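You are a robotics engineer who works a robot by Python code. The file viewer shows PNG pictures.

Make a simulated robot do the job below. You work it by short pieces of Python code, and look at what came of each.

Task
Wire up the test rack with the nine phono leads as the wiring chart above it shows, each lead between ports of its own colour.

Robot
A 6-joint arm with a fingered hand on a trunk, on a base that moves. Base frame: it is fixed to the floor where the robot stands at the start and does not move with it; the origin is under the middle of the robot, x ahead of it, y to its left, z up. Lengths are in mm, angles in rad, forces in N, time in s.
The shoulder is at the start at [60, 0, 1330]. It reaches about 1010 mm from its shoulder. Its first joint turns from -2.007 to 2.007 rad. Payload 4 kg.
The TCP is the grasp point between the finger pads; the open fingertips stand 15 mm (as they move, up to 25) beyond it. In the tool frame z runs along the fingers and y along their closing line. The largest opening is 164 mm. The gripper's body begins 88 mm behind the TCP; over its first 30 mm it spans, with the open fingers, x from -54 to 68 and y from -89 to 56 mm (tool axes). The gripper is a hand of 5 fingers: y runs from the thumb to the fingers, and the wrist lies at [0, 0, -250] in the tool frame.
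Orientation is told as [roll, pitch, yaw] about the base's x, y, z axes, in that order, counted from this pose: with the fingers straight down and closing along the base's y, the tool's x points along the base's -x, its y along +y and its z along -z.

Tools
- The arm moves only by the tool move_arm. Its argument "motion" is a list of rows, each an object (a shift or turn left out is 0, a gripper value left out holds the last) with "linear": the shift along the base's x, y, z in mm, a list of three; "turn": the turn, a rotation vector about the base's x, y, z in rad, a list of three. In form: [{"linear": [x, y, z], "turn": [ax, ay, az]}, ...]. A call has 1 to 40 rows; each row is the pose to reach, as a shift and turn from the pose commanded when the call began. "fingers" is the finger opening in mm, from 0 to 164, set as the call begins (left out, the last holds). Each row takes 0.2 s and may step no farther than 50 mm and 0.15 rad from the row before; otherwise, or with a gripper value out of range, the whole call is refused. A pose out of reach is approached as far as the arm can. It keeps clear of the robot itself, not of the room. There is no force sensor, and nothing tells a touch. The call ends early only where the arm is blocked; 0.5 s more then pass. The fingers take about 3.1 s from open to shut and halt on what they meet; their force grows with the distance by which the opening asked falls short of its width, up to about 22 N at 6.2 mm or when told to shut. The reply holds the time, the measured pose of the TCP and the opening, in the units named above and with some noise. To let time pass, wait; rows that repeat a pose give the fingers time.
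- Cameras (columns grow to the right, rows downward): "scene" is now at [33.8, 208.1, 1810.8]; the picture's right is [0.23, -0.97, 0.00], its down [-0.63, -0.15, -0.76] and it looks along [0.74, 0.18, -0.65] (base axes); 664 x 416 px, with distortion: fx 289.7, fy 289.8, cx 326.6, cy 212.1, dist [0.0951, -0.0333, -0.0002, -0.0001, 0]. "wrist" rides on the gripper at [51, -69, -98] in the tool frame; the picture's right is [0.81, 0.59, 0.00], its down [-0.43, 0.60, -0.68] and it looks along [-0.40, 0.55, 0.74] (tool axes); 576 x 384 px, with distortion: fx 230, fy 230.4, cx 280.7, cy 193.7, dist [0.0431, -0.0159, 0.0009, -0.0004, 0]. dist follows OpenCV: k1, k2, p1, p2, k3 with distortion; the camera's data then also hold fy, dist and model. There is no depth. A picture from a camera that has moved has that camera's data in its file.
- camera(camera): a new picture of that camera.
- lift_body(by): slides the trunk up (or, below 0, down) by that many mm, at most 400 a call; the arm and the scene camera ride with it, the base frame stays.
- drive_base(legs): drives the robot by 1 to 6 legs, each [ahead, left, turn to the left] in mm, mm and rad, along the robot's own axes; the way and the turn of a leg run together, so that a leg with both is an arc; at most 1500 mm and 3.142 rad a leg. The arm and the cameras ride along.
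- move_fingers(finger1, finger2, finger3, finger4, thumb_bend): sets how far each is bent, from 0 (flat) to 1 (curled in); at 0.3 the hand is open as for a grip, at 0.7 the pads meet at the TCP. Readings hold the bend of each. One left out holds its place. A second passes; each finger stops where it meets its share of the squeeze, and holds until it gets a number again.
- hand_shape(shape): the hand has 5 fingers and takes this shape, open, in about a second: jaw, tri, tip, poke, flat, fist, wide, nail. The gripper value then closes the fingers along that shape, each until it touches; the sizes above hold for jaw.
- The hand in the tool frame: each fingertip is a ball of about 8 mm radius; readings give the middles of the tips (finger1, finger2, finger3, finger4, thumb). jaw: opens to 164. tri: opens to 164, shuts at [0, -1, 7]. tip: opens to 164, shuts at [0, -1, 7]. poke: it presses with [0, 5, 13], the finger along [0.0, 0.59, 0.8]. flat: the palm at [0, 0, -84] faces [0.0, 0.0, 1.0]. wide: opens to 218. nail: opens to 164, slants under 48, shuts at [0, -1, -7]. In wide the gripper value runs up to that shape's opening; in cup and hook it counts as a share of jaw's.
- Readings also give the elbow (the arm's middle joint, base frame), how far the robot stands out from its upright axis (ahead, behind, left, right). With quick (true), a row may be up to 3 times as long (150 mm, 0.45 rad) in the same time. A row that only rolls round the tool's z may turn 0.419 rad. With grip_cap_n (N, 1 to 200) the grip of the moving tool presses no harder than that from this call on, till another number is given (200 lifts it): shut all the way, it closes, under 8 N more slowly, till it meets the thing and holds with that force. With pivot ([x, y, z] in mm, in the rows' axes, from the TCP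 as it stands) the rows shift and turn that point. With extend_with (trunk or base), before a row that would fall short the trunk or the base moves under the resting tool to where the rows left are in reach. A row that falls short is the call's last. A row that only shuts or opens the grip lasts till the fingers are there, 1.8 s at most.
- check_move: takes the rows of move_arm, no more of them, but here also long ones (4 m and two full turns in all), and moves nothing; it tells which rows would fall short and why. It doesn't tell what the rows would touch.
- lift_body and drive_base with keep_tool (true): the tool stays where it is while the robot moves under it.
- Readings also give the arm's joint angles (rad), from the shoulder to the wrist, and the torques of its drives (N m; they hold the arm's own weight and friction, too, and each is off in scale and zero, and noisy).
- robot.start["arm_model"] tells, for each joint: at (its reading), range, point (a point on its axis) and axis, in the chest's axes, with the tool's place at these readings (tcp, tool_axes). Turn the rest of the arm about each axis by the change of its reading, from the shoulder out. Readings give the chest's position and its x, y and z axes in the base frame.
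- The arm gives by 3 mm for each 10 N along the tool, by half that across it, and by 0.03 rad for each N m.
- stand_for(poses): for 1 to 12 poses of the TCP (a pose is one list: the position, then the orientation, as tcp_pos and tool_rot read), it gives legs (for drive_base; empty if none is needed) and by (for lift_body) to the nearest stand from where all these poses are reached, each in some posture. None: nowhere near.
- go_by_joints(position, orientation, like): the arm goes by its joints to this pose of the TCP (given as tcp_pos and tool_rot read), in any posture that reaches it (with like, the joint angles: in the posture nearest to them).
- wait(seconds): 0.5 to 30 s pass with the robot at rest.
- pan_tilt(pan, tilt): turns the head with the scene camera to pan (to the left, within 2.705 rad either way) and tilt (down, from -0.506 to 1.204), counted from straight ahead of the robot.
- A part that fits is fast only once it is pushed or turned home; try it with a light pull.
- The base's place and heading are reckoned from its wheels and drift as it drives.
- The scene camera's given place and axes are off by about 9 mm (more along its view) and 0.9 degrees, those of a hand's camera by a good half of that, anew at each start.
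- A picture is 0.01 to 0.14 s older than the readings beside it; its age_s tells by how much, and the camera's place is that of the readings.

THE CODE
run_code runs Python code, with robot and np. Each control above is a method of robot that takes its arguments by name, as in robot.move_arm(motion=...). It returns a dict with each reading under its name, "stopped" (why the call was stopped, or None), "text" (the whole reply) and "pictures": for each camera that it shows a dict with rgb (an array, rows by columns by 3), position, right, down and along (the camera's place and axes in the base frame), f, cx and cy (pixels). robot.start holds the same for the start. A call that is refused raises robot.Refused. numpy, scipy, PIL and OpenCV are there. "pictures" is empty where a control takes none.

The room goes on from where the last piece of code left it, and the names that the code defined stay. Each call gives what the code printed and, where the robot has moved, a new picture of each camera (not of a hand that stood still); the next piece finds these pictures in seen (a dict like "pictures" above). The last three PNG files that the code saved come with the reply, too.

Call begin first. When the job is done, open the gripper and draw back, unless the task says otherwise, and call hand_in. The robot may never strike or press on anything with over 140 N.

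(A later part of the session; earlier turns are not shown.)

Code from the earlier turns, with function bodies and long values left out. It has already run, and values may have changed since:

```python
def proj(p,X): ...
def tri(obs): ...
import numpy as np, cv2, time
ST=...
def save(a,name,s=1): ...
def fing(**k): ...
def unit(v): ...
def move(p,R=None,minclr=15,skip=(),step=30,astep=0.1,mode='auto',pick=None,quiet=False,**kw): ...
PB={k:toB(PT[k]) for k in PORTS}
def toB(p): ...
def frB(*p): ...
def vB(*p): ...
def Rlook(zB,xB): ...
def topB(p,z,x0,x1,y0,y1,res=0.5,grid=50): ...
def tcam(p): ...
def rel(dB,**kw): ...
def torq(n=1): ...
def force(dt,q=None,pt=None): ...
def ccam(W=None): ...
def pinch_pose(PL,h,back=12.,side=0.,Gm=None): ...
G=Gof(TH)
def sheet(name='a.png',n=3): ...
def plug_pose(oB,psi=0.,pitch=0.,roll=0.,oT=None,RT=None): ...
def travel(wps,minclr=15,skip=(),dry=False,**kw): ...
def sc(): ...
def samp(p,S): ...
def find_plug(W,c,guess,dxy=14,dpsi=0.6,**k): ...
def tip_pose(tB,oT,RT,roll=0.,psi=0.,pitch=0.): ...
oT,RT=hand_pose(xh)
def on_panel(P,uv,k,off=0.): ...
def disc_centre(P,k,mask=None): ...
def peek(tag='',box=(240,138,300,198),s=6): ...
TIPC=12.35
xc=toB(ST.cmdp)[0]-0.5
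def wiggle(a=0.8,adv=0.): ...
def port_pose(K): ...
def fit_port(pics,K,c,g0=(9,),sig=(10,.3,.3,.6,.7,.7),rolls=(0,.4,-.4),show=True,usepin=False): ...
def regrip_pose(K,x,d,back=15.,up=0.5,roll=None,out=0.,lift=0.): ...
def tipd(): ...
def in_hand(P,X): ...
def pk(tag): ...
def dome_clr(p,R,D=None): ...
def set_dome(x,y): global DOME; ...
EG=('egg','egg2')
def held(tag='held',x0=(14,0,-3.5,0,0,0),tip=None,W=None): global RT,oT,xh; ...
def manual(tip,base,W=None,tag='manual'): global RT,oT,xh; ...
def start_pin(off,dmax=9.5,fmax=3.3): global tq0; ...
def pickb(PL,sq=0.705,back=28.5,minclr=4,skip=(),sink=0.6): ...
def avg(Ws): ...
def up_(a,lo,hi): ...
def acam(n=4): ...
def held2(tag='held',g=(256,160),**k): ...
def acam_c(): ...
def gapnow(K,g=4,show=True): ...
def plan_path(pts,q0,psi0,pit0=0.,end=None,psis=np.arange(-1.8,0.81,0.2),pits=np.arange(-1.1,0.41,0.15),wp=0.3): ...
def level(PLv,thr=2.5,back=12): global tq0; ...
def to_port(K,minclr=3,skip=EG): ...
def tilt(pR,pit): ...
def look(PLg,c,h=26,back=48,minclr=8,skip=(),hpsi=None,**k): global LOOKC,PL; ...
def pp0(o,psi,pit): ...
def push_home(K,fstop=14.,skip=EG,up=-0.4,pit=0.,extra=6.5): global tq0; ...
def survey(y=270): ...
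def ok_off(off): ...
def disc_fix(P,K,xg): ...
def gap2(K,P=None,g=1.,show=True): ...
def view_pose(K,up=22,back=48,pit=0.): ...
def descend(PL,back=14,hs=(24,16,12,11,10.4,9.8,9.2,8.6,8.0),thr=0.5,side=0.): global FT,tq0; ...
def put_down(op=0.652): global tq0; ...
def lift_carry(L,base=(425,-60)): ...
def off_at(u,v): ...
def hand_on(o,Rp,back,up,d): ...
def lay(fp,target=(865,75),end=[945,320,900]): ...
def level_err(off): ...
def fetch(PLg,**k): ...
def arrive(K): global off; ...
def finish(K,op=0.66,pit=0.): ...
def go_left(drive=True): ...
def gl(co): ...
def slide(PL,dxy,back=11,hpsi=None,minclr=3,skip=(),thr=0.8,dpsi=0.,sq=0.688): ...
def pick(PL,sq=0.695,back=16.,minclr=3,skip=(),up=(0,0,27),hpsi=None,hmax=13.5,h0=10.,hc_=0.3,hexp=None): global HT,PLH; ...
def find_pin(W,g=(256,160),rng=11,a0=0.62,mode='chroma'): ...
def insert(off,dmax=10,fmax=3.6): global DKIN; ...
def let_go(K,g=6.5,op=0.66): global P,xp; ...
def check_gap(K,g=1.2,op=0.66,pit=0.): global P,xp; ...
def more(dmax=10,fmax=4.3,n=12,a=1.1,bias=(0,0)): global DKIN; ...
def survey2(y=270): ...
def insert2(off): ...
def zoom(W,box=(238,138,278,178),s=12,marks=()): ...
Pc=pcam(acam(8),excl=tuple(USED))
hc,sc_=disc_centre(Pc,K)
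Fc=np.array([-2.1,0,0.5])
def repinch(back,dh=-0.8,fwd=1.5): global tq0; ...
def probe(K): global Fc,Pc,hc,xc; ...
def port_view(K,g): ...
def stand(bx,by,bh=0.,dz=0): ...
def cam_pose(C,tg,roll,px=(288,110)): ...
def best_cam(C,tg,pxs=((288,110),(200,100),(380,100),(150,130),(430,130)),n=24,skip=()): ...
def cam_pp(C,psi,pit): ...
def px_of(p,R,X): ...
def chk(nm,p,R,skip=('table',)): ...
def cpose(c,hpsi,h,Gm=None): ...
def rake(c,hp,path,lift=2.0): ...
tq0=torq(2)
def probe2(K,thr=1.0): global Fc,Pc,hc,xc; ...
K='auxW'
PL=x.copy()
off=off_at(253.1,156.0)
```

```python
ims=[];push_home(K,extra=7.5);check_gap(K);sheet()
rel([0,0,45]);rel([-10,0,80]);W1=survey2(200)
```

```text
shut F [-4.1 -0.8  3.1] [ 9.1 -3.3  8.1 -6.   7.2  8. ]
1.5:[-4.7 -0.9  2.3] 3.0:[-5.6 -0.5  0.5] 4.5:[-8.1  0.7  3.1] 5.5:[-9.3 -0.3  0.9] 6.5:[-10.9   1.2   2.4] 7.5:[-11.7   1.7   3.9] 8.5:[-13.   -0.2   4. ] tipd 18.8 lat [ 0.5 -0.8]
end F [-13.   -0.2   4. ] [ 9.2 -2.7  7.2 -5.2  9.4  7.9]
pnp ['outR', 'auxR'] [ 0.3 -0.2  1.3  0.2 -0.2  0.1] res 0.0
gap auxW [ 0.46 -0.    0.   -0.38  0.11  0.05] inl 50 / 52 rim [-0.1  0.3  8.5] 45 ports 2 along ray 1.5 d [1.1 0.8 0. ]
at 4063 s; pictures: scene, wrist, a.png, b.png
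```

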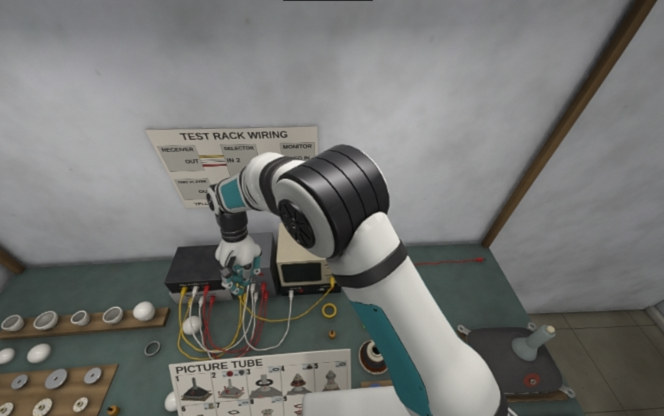

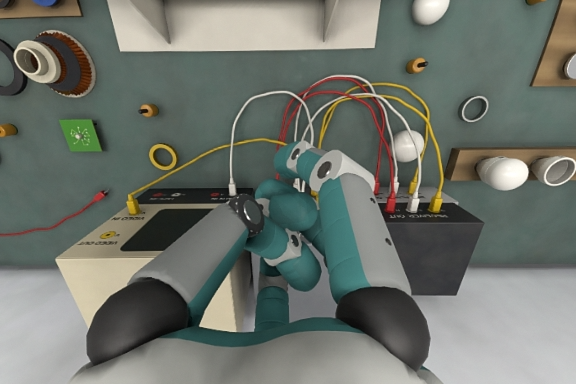

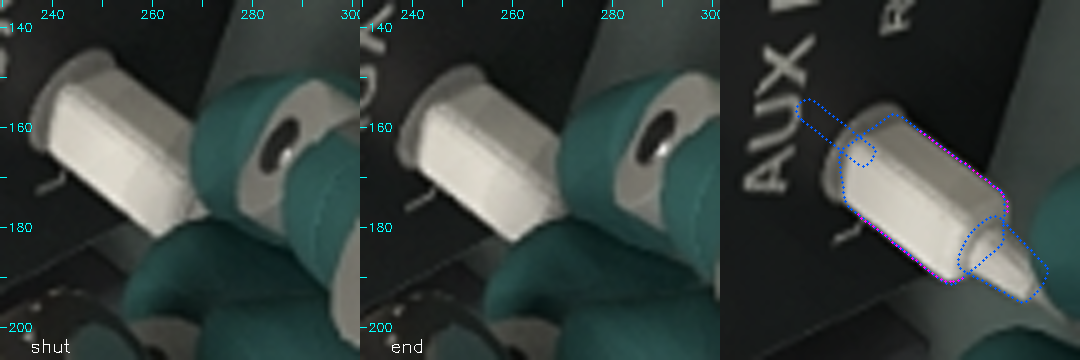

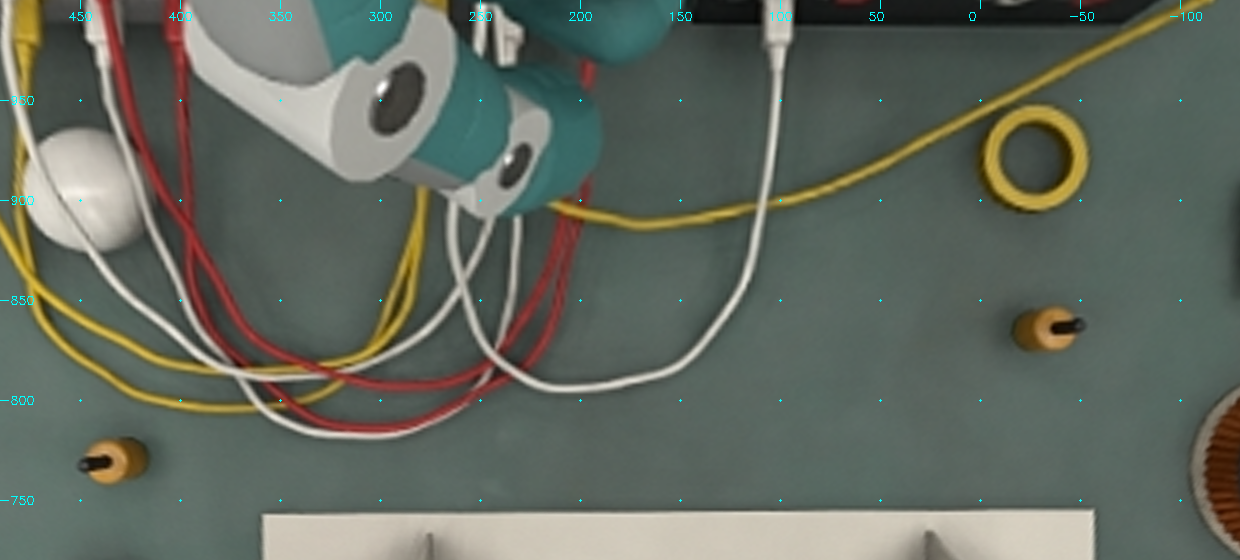

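```python
ims=[];COL='R';K='outR';GM=None
fing(finger1=0.648,finger3=0.648)
move(frB(930,-120,1080),Rlook((0.0,0,-1),(-0.6,0.8,0)),minclr=20)
W=ccam(acam(3));save(topB(W,764,900,1200,-500,-40,0.4,20),'b.png')
```

```text
move [ 930. -120. 1080.] {'err': 0.0, 'step': 0.09, 'clr': (87.7, 'mon', 14), 'q': array([-0.096,  0.36 ,  2.089,  0.003,  0.693, -0.537])}
at 4066 s; pictures: scene, wrist, b.png
```

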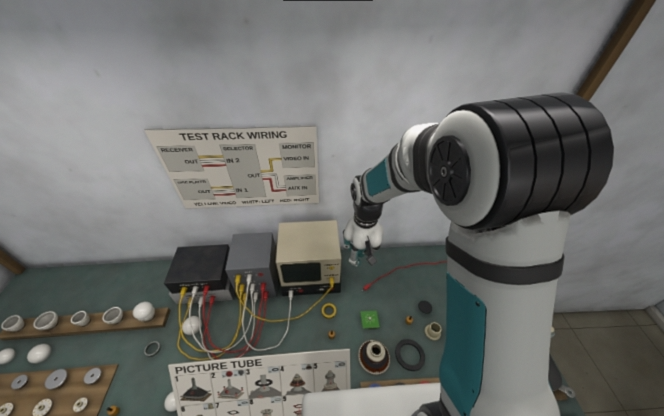

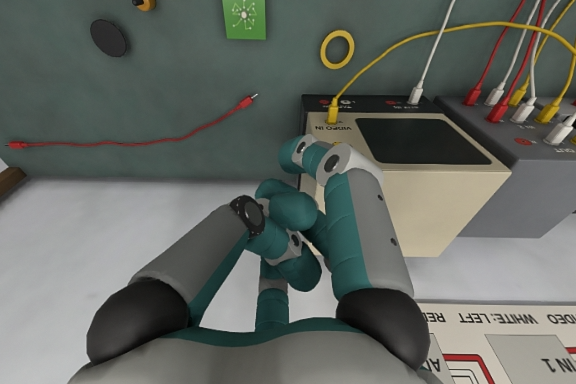

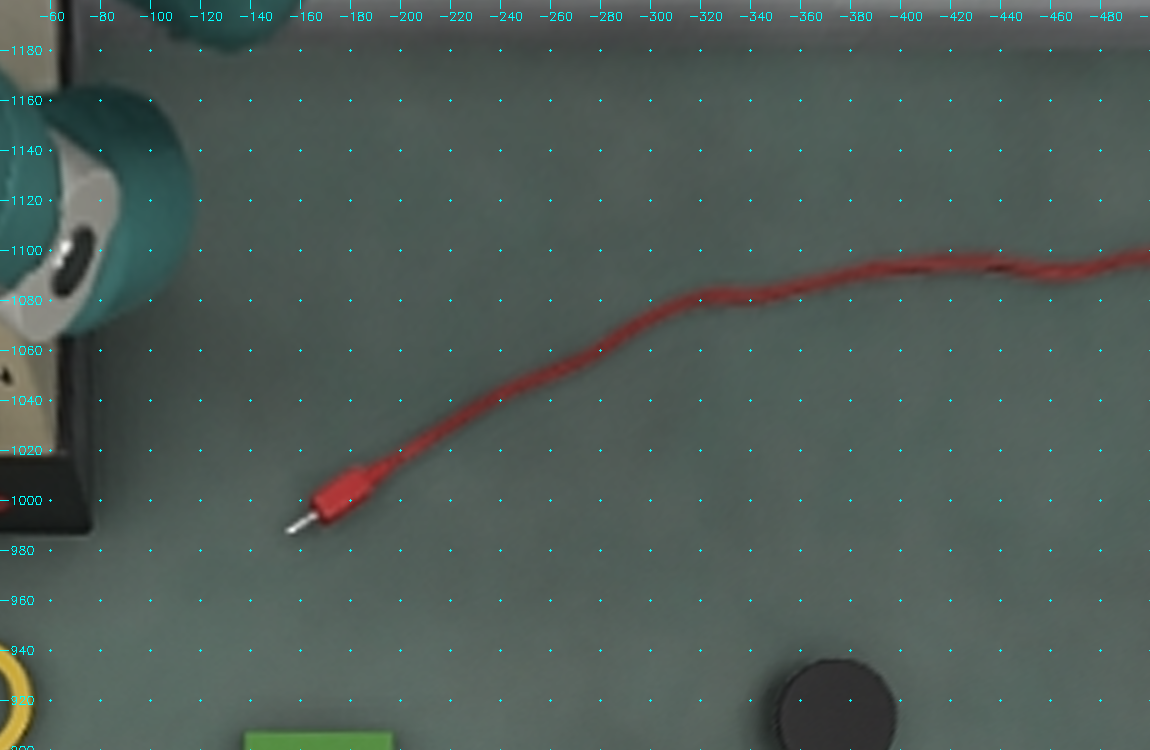

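```python
x,inf,data=find_plug(W,'R',[995,-167,2.2],usepin=False);print(x,inf);PLr=x.copy()
for h_,bk,ps in [(10,16,x[2]),(28,16,x[2]),(26,48,x[2]),(26,48,2.0),(110,48,1.9)]:
    chk('%d %d %.2f'%(h_,bk,ps),*pinch_pose([x[0],x[1],ps],h_,bk))
move(*plug_pose([980,-170,1030],1.6,-0.3),minclr=20)
move(*pinch_pose([x[0],x[1],1.9],100,48),minclr=12)
```

```text
[ 994.701 -166.444    2.152] {'n': 30, 'inl': 30, 'med': 0.1, 'pin': 0, 'po': np.float64(0.0), 's': 0.77}
10 16 2.15 [(array([0.23, 1.52, 1.01, 0.48, 1.18, 1.08]), (45.8, 'wall', 3)), (array([ 0.23,  1.52,  1.01, -2.66, -1.18, -2.06]), (45.8, 'wall', 3))]
28 16 2.15 [(array([0.23, 1.46, 1.06, 0.48, 1.17, 1.08]), (45.8, 'wall', 3)), (array([ 0.23,  1.46,  1.06, -2.66, -1.17, -2.06]), (45.8, 'wall', 3))]
26 48 2.15 [(array([0.27, 1.53, 0.91, 0.45, 1.26, 1.1 ]), (28.2, 'wall', 3)), (array([ 0.27,  1.54,  0.91, -2.69, -1.26, -2.04]), (28.2, 'wall', 3))]
26 48 2.00 [(array([0.3 , 1.47, 1.05, 0.53, 1.15, 1.13]), (29.5, 'tube', 'arm')), (array([ 0.3 ,  1.47,  1.05, -2.61, -1.15, -2.02]), (29.5, 'tube', 'arm'))]
110 48 1.90 [(array([0.32, 1.22, 1.32, 0.58, 1.12, 1.16]), (49.9, 'tube', 'arm')), (array([ 0.32,  1.22,  1.32, -2.56, -1.12, -1.98]), (49.9, 'tube', 'arm'))]
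move [ 980.2 -178.6 1044.1] {'err': 0.0, 'step': 0.08, 'clr': (83.9, 'mon', 15), 'q': array([0.201, 0.592, 1.887, 0.5  , 0.81 , 1.605])}
move [1010.4 -212.3  867.9] {'err': 0.0, 'step': 0.12, 'clr': (44.3, 'tube', 'arm'), 'q': array([0.324, 1.244, 1.301, 0.585, 1.109, 1.154])}
at 4075 s; pictures: scene, wrist
```

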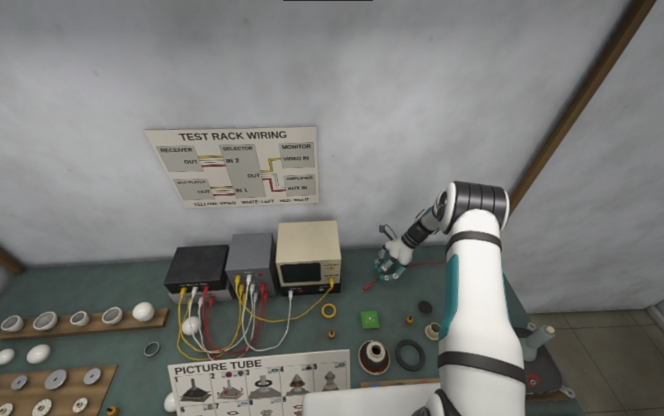

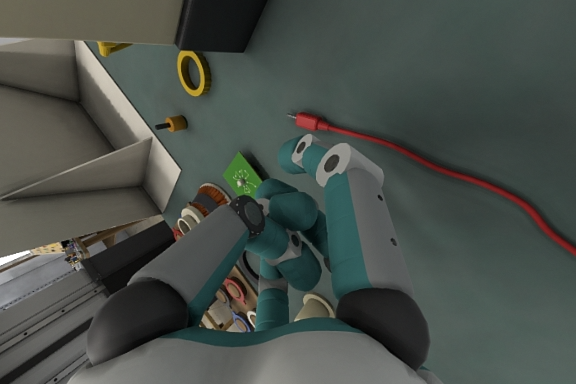

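```python
ims=[]
x,inf=look(PLr,'R',hpsi=2.1);assert inf['inl']>55
pick(PL,back=15.5,hexp=10.3,minclr=8);inf=held2(g=(252,157));print(G.T@RT[:,0]);sheet(n=3)
```

```text
plug [ 993.84 -165.22    2.18] {'n': 75, 'inl': 71, 'med': 0.2, 'pin': 0, 'po': np.float64(0.0), 's': 0.57}
touch at 10.4 [0.1 1.7 1.8]
down F [0.1 1.8 1.9] [ 20.   -6.3   6.2 -12.5  17.8   6.1]
before shut [ 0.1 -0.1 -0. ]
shut F [ 0.4 -0.7  1.6] [10.9 -5.   8.8 -7.9  9.4  8. ]
up F [ 0.1 -0.1 -0.2] [12.3 -4.9  8.8 -7.4 10.3  8. ]
tipd 24.9
pin [252.6 156.4] {'s': 0.116, 'amp': 0.133, 'rms': 0.89, 'ang': 0.71}
held [14.38  0.12 -2.9  -0.03 -0.02  0.  ] [14.06 -0.02 -3.85  0.01  0.   -0.21] {'n': 15, 'inl': 13, 'med': 0.17, 'pin': 0, 'po': np.float64(0.0)} tip px [253.8 157.5]
[ 0.999 -0.018 -0.031]
at 4094 s; pictures: scene, wrist, a.png
```

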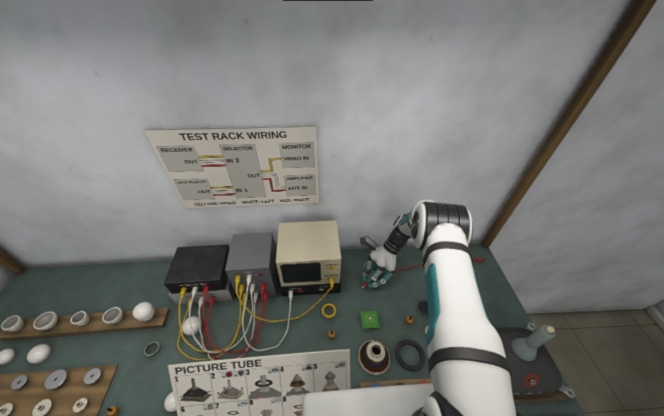

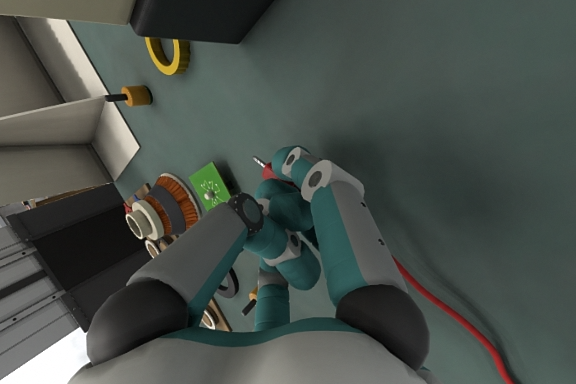

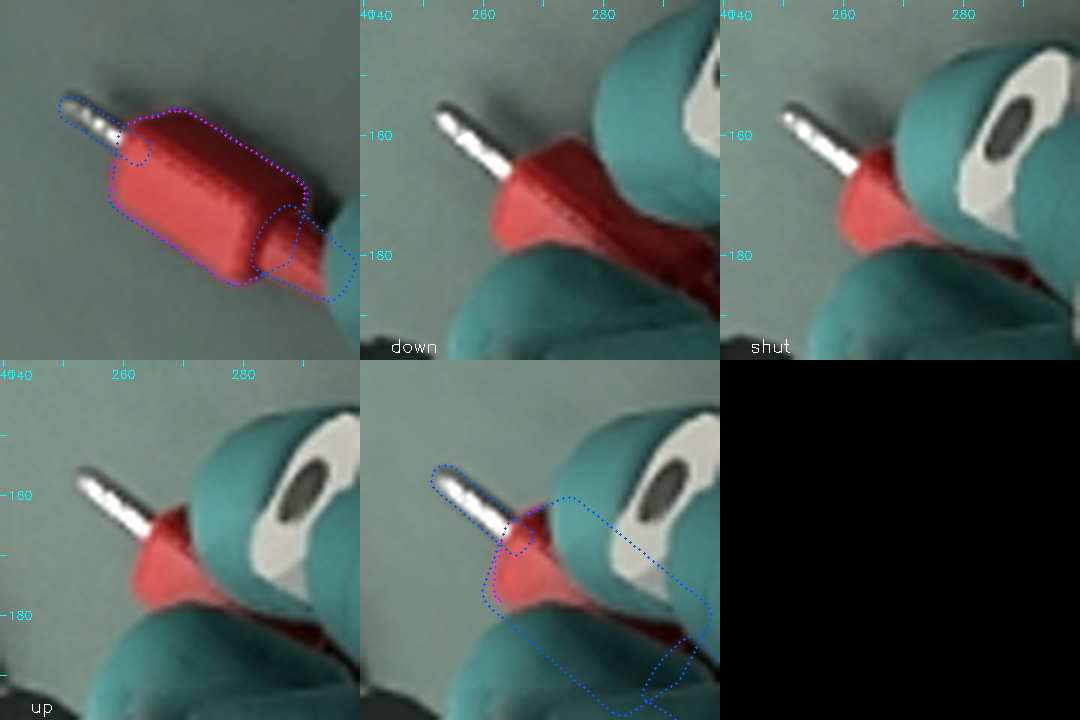

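```python
ims=[]
L=[plug_pose([1005,-200,900],2.1,-0.25),plug_pose([1010,-290,1120],2.2,-0.6),plug_pose([985,-335,1385],3.14,-0.95),plug_pose([890,-220,1370],-1.4,-0.6),plug_pose([880,-20,1345],-1.0,-0.28)]
travel(L,skip=('table',),dry=True)
travel(L[:2],skip=('table',),vmax=18);peek('1120');print(tipd());assert tipd()>22
travel(L[2:3],vmax=18);peek('1385');print(tipd());assert tipd()>22
travel(L[3:4],vmax=18);peek('turned');print(tipd());sheet()
```

```text
70 rows {'err': 0.0, 'step': 0.08, 'clr': (43.2, 'wall', 3), 'q': array([-0.6  , -0.073,  1.897, -0.394,  1.351, -0.808])}
25 rows {'err': 0.0, 'step': 0.06, 'clr': (43.0, 'wall', 3), 'q': array([0.257, 0.497, 1.701, 0.049, 0.993, 1.297])}
1120 F [-1.6  1.8  3.5] [12.3 -4.9  8.8 -7.4 10.3  8. ]
24.89518025642715
21 rows {'err': 0.0, 'step': 0.07, 'clr': (85.7, 'lamp', 'arm'), 'q': array([0.377, 0.038, 1.654, 0.109, 1.182, 0.238])}
1385 F [-5.3  2.5  5.2] [12.3 -4.9  8.8 -7.4 10.3  8. ]
24.89518025642715
31 rows {'err': 0.0, 'step': 0.06, 'clr': (85.8, 'lamp', 'arm'), 'q': array([ 0.083, -0.111,  1.826, -0.062,  1.412, -1.175])}
turned F [-3.2  2.4  5.9] [12.3 -4.9  8.8 -7.4 10.3  8. ]
24.89518025642715
at 4112 s; pictures: scene, wrist, a.png
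```

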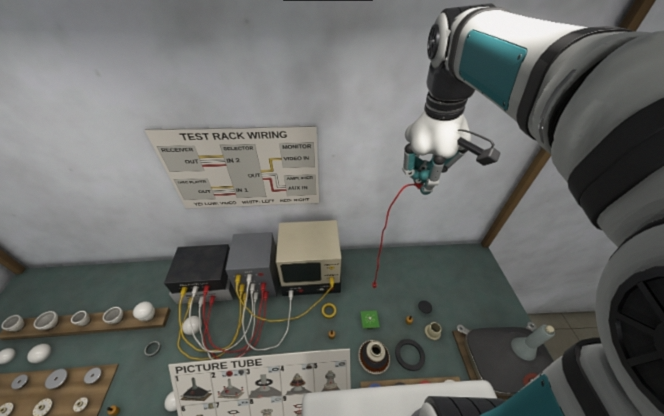

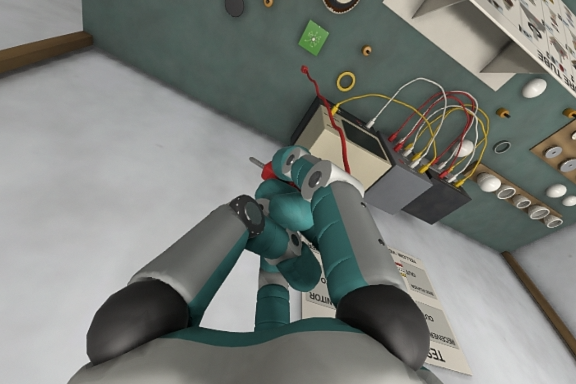

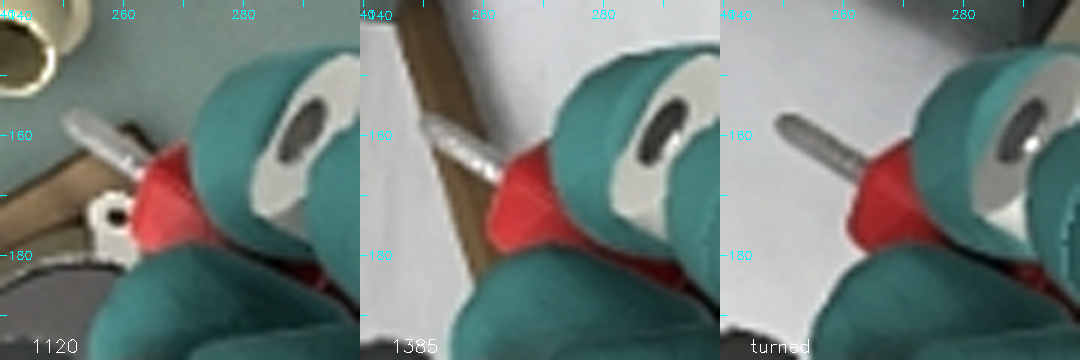

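```python
ims=[]
fp,e=tri([(ccam(),305,69),(sc(),374,286)]);print(toB(fp),e)
assert toB(fp)[0]<945
travel(L[4:5],vmax=14);torq(2);peek('over');print(tipd());sheet()
```

```text
[ 911.646 -168.065  938.236] [1.4, 1.4]
20 rows {'err': 0.0, 'step': 0.05, 'clr': (92.3, 'lamp', 'arm'), 'q': array([-0.593, -0.066,  1.891, -0.393,  1.349, -0.814])}
over F [-5.9  2.9  5.3] [12.3 -4.9  8.8 -7.4 10.3  8. ]
24.89518025642715
at 4122 s; pictures: scene, wrist, a.png
```

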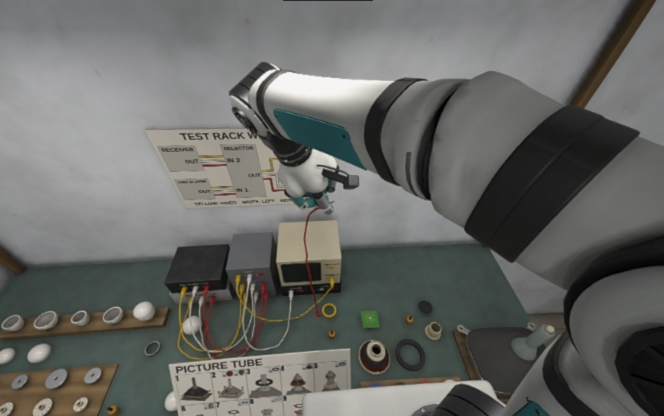

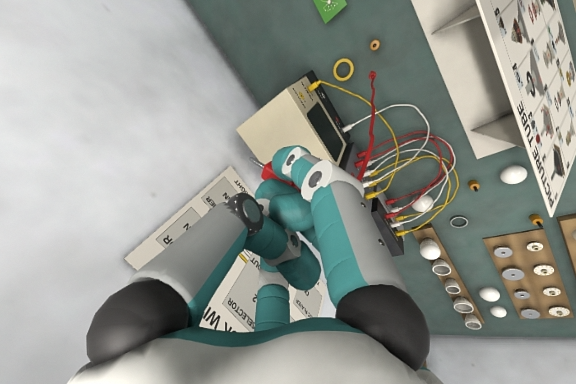

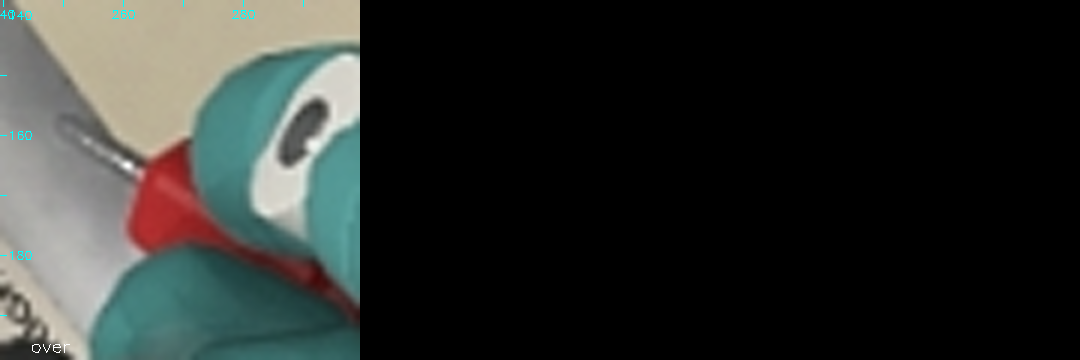

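```python
ims=[]
fp,e=tri([(ccam(),372,75),(sc(),318,314)]);fp=toB(fp);print(fp,e);fp[2]=np.clip(fp[2],890,902)
lay(fp,target=(855,52),end=[945,232,952]);W=acam(4);save(zoom(W,(236,144,276,184),18),'z.png')
```

```text
[851.236  12.392 893.554] [0.2, 0.2]
offset [ -29.   32. -451.]
38 rows {'err': 0.1, 'step': 0.05, 'clr': (43.4, 'sel', 14), 'q': array([-0.966,  0.909,  1.691, -1.164,  0.696, -0.248])}
laid F [-5.6 -0.7  3.4] [12.3 -4.9  8.8 -7.4 10.3  8. ]
24.89518025642715
at 4133 s; pictures: scene, wrist, z.png
```

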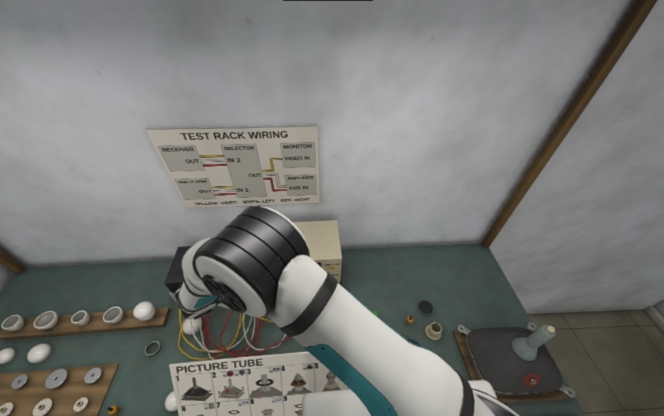

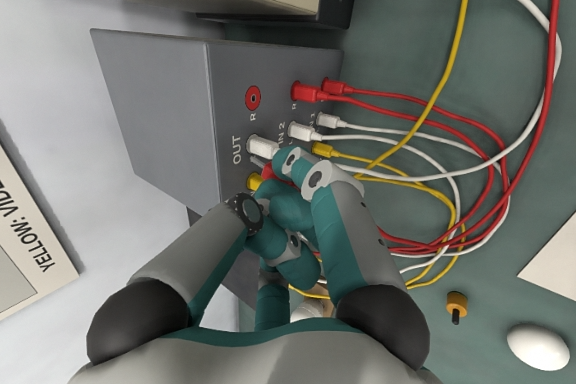

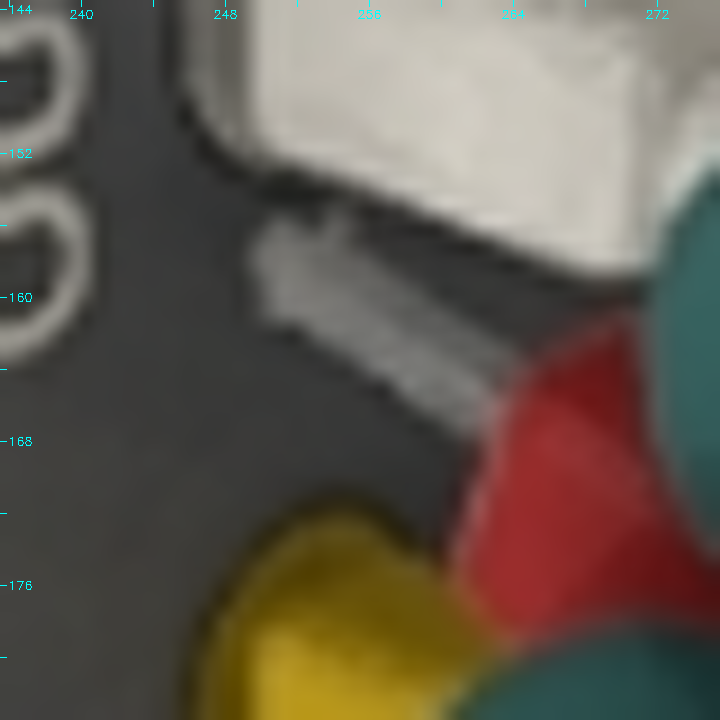

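```python
ims=[];manual((249.6,156.9),(263,165.3),W);a=G.T@RT[:,0];print(a);assert abs(a[2])<0.2
travel([tip_pose([960,204,948],oT,RT),tip_pose([972,198,930],oT,RT)],minclr=4,skip=EG,vmax=10)
to_port(K);off=probe2(K,0.8);print(level_err(off),Pc['d']);sheet()
```

```text
manual [14.78 -0.15 -4.38  0.09  0.01 -0.16] [13.48 -0.19 -4.97  0.17 -0.05 -0.28] {'n': 18, 'inl': 17, 'med': 0.17, 'pin': 0, 'po': np.float64(0.0)} tip px [251.2 157.8]
[ 0.985 -0.002  0.173]
13 rows {'err': 0.0, 'step': 0.08, 'clr': (36.1, 'sel', 10), 'q': array([-0.807,  0.833,  1.843, -1.267,  0.366, -0.512])}
pnp ['outR'] [ 0.5  0.4  0.5  0.  -0.1  0. ] res 0.01
contact after 2.5 [-1.64 -0.1   0.67]
F [-1.71 -0.04  1.07] disc [ 0.   0.1 -0. ] 0.87 tip px [252.4 158.6] offset [-1.6  3.   3.4] model [-2.3  0.   7.2]
[-1.735  3.107] [ 1.836 -0.022  0.68 ]
at 4145 s; pictures: scene, wrist, z.png, a.png
```

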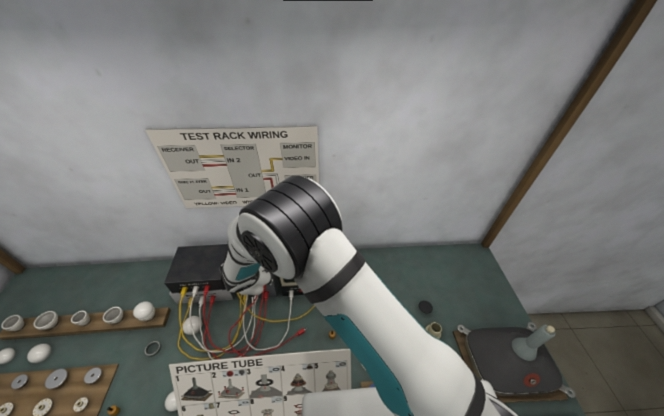

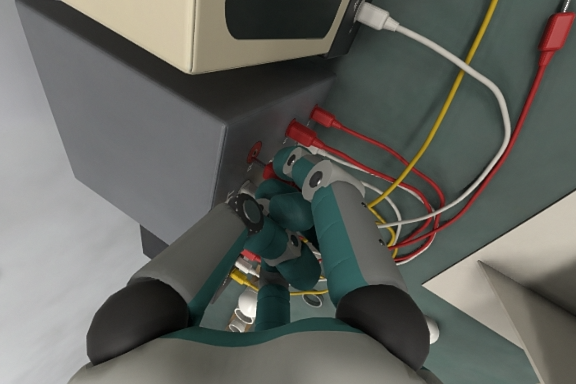

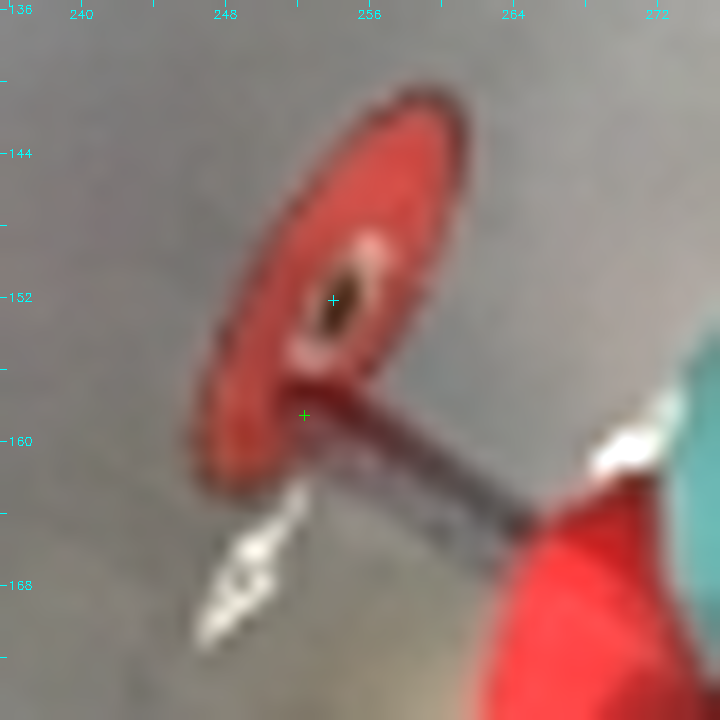

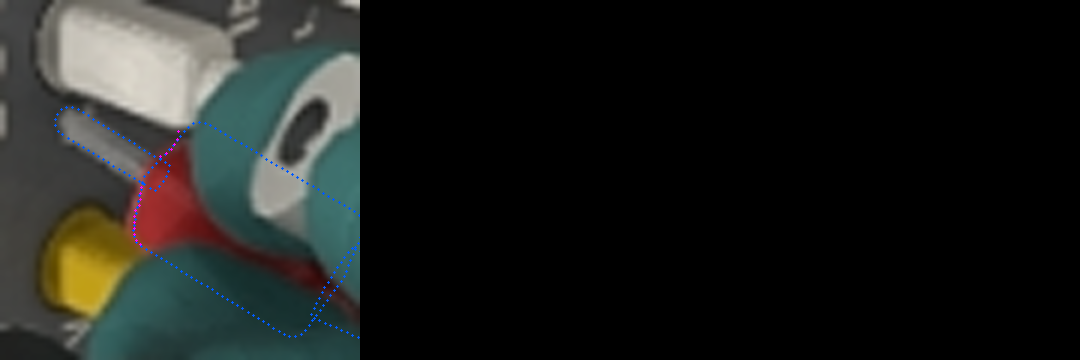

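```python
ims=[];off=off_at(252.5,158.7)
rel([-3,0,0]);rel([0,-off[1]+0.3,-off[2]+4.2]);off=probe2(K,0.9);print(level_err(off))
```

```text
offset [-1.6  3.1  3.2]
contact after 2.5 [-1.07  0.11  0.14]
no ports seen
Traceback (most recent call last):
  File "code337", line 2, in <module>
    rel([-3,0,0]);rel([0,-off[1]+0.3,-off[2]+4.2]);off=probe2(K,0.9);print(level_err(off))
                                                       ~~~~~~^^^^^^^
  File "code318", line 3, in probe2
    s,Fc=touch(0.5,14,thr);Fc=force(torq(2)-tq0);Pc=pcam(acam(8),quiet=True,excl=tuple(USED));hc,sc_=disc_centre(Pc,K);xc=toB(ST.cmdp)[0]+Fc[0]*0.5
                                                                                                     ~~~~~~~~~~~^^^^^^
  File "code77", line 5, in disc_centre
    x,y,s=subpix(m);return PB[k]+[0,-(x*.25-4),-(y*.25-4)],s
                                      ~^~~~
TypeError: unsupported operand type(s) for *: 'NoneType' and 'float'
at 4154 s; pictures: scene, wrist
```

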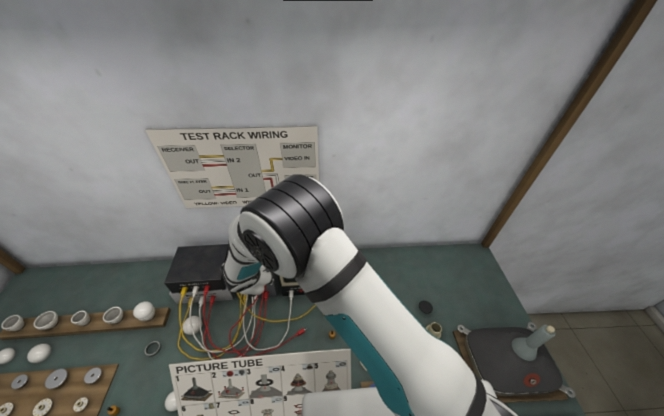

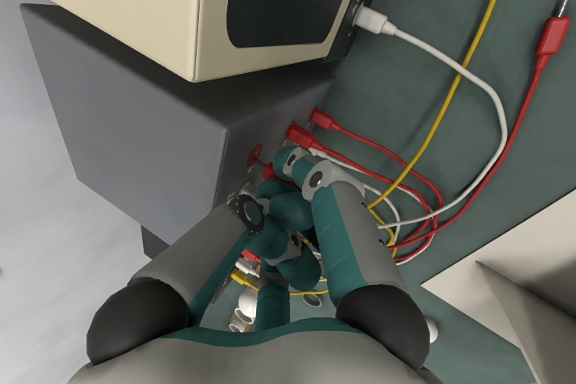

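```python
def reread(K,d):
    global Pc,hc,xc,Fc
    Fc=force(torq(2)-tq0);Pc=dict(ccam(acam(8)));Pc['position']=Pc['position']+vB(d);Pc['d']=np.array(d,float);Pc['ports']=[]
    hc,sc_=disc_centre(Pc,K);xc=toB(ST.cmdp)[0]+Fc[0]*0.5
    Tc=tcam(Pc);uv,ub=proj(Tc,[oT+TIPC*RT[:,0],oT]);uv=uv+unit(ub-uv)*(0.2+0.9*max(0,-Fc[0]-.3));off=on_panel(Pc,uv,K,1.65)-hc
    print('F',Fc.round(2),'disc',(hc-PB[K]).round(1),round(sc_,2),'tip px',uv.round(1),'offset',off.round(1))
    u0,v0=int(uv[0])//4*4-16,int(uv[1])//4*4-20
    save(zoom(Pc,(u0,v0,u0+40,v0+40),18,marks=[(proj(Pc,frB(hc))[0],(0,255,255)),(uv,(0,255,0))]),'z.png');return off
off=reread(K,[1.8,0,0.7])
```

```text
F [-1.46  0.02  0.58] disc [ 0.   0.8 -1.7] 0.85 tip px [252.2 158.5] offset [-1.6  0.   5.2]
at 4155 s; pictures: scene, wrist, z.png
```

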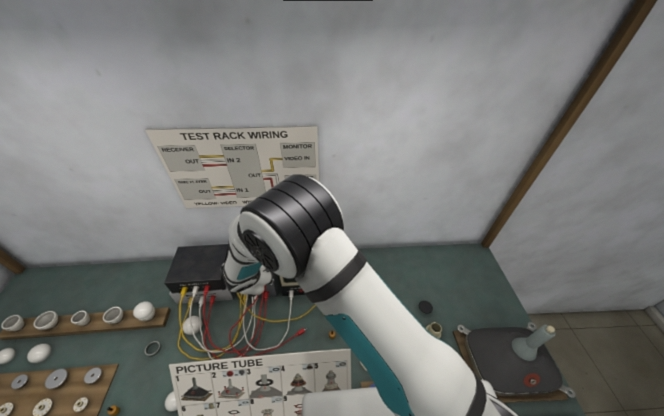

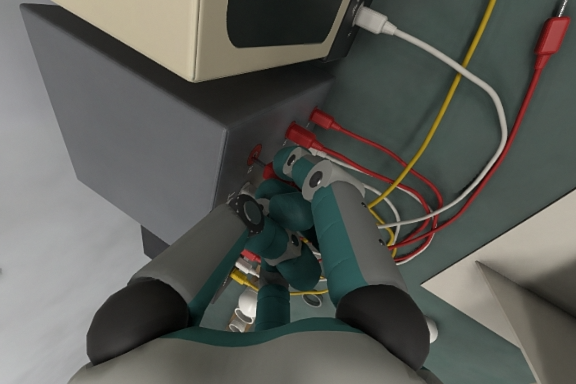

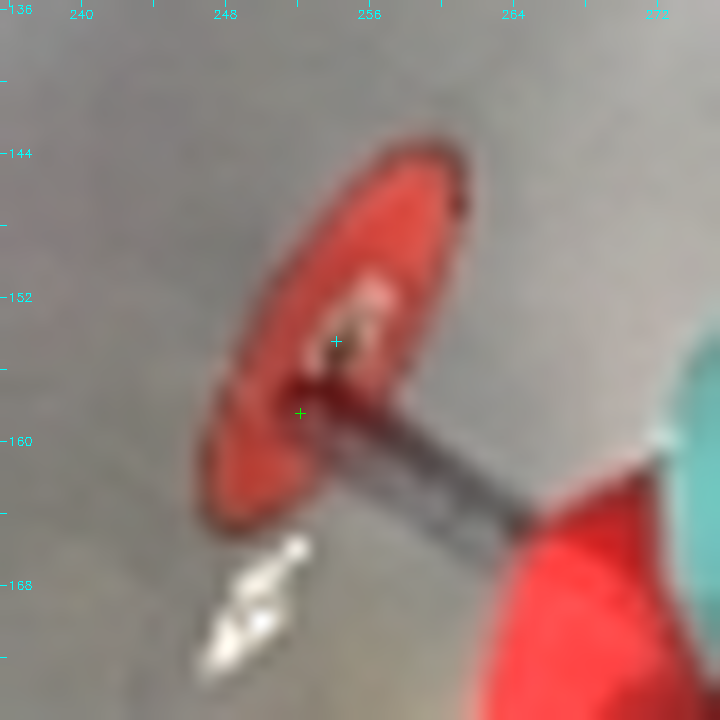

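```python
ims=[];off=off_at(252.6,158.7);insert2(off)
```

```text
offset [-1.6  0.6  4.4]
2.3 F [-0.1  0.2 -0. ] [13.2 -3.   9.4 -5.8 10.6  7.8]
5.3 F [-0.  -0.  -0.4] [13.2 -3.   9.4 -5.8 10.6  7.8]
7.3 F [-2.9  0.1  0.7] [13.2 -3.   9.4 -5.4 10.7  7.9]
8.8 F [-2.9  0.2  0.5] [13.6 -2.7  8.8 -4.7 11.6  7.9]
-0.1:[ 0.2  0.1 -0.3] 1.1:[-0.1 -0.1  0.2] 2.3:[-0.1  0.2 -0. ] 3.3:[ 0.2 -0.  -0.3] 4.3:[-0.2  0.1  0.1] 5.3:[-0.  -0.  -0.4] 6.3:[-3.2  0.3  1.1] 6.8:[-3.  -0.2  1.1] 7.3:[-2.9  0.1  0.7] 7.8:[-3.2 -0.1  1. ] 8.3:[-3.3  0.2  0.9] 8.8:[-2.9  0.2  0.5] 9.3:[-3.3  0.4  0.7] 9.8:[-2.6  0.5 -0.3] 10.3:[-1.2  0.3 -0.7]
10.3 F [-2.5  0.1  0.1] [13.9 -2.9  9.  -6.1 11.3  8.8]
d kin [ 3.7  1.8 -1.1]
at 4192 s; pictures: scene, wrist, a.png
```

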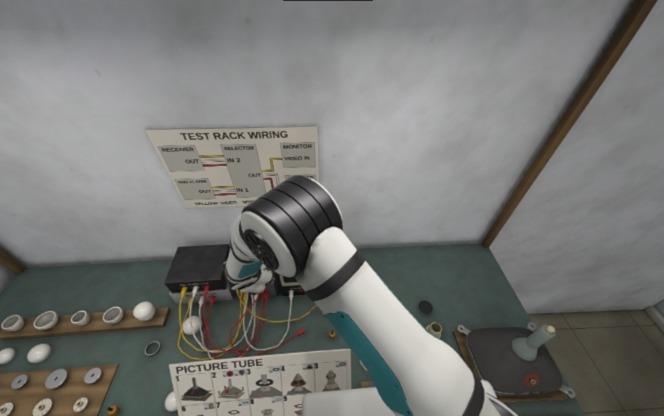

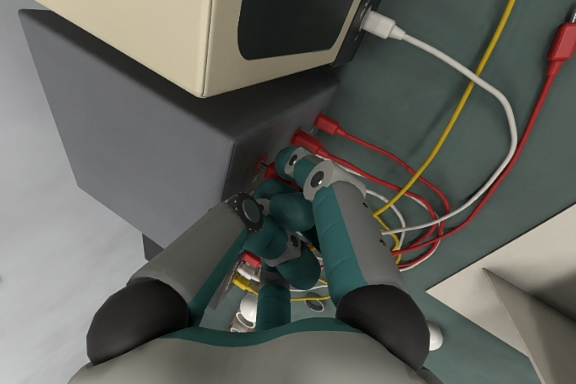

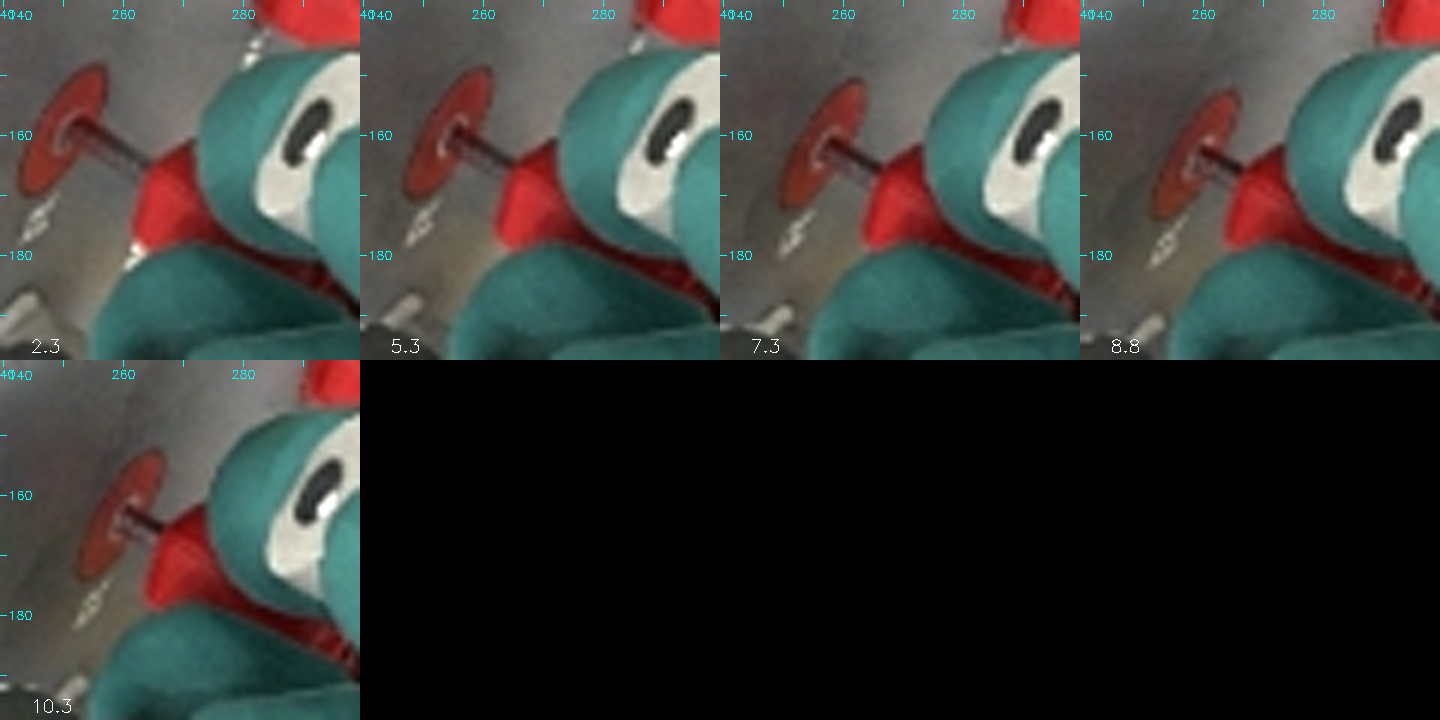

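```python
ims=[];DKIN[0]=1.0;finish(K)
```

```text
open F [ 0.1 -0.1 -0.3] [15.1 -5.   7.6 -9.7 13.2  7.6]
no ports seen
gap outR [ 7.17 -0.   -0.    0.17  0.31  0.15] inl 66 / 72 rim [0.8 0.3 8. ] 66 ports 0 along ray 0.3 d [ 1.2  0.9 -1.7]
shut F [-3.6 -0.   1.9] [ 9.6 -2.8  8.2 -6.9  7.4  7.6]
SLIP? 22.78464395157405
1.5:[-5.4 -0.3  2.9] 3.0:[-7.8  0.2  2.8] 4.0:[-8.6 -0.3  3.3] 5.0:[-9.8 -0.4  4.4] 6.0:[-12.2  -0.4   5.2] 7.0:[-10.9   0.5   4.9] 8.0:[-8.4 -0.4  2.9] 9.0:[-8.2 -0.2  3. ] 10.0:[-8.   0.1  4. ] 11.0:[-10.4   1.1   3.5] tipd 22.8 lat [-0.1  1.5]
end F [-10.4   1.1   3.5] [11.1 -6.2  8.  -4.8 10.1  7.2]
no ports seen
no rim fit [ 1.54 -0.76  7.75] 8 0.08796916755516859
gap outR [ 2.24 -0.02 -0.01  0.15  0.91  0.73] inl 58 / 58 rim [ 1.5 -0.8  7.8] 8 ports 0 along ray 0.0 d [ 1.   1.8 -1.1]
['auxW', 'disR', 'disW', 'disY', 'in1R', 'in1W', 'in1Y', 'in2R', 'in2W', 'in2Y', 'outW', 'outY', 'recR', 'recW', 'recY', 'vidY']
at 4231 s; pictures: scene, wrist, a.png
```

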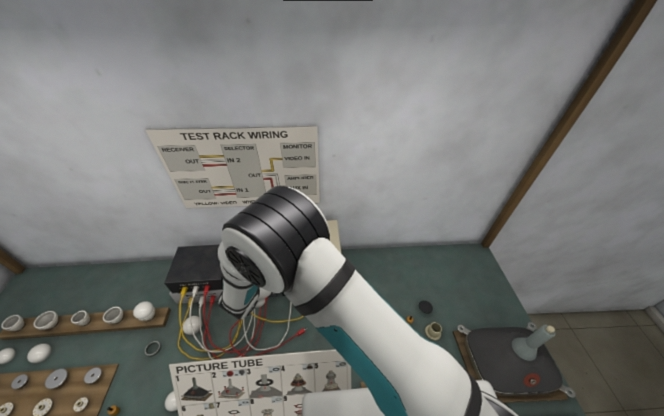

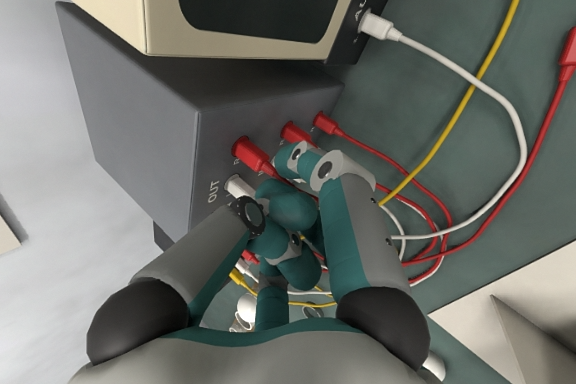

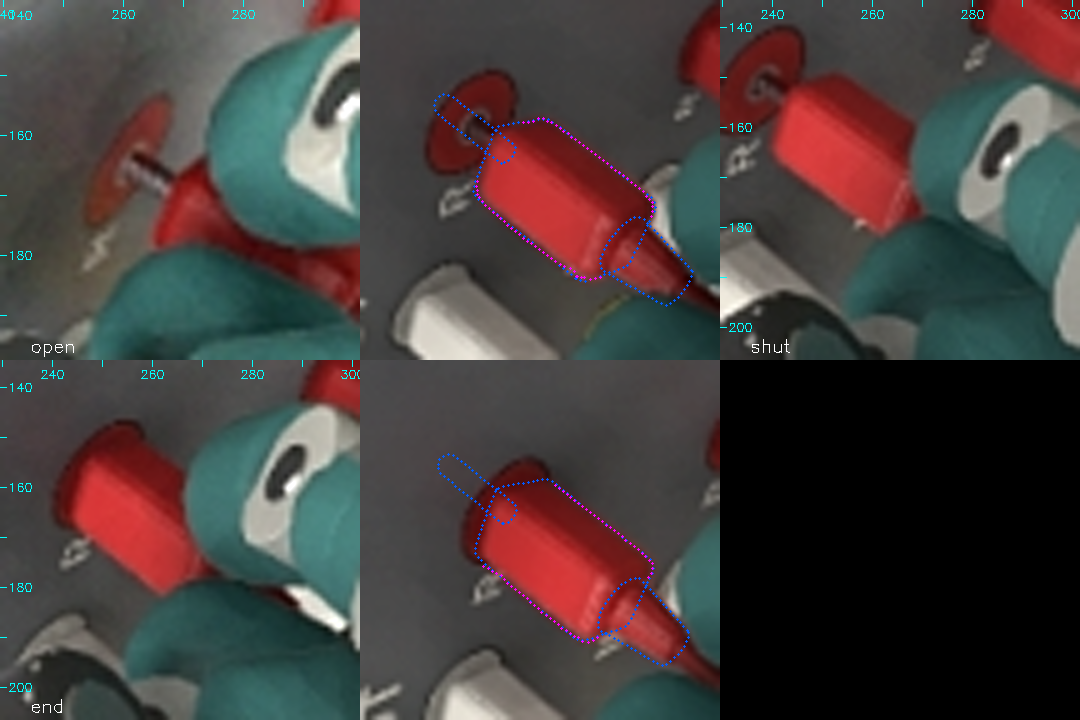

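```python
ims=[];push_home(K,up=-1.4,extra=7.0);check_gap(K);sheet()
```

```text
shut F [-4.4  0.4  3.7] [ 8.3 -2.7  8.  -6.   7.6  9.4]
SLIP? 24.27220632740254
1.5:[-4.6  0.3  2.2] 3.0:[-5.4  0.1  2.9] 4.5:[-6.7 -0.7  2.9] 6.0:[-6.9 -0.   2.5] 7.5:[-0.8 -0.6  1. ] tipd 24.3 lat [0.  0.3]
end F [-0.8 -0.6  1. ] [ 10.1  -2.7   7.4 -13.2   4.1   7.3]
no ports seen
no rim fit [ 1.84 -1.    7.69] 13 0.10414116338876145
gap outR [ 2.34 -0.02 -0.01  0.35  0.87  0.72] inl 56 / 57 rim [ 1.8 -1.   7.7] 13 ports 0 along ray 0.0 d [ 1.   1.8 -1.1]
at 4252 s; pictures: scene, wrist, a.png
```

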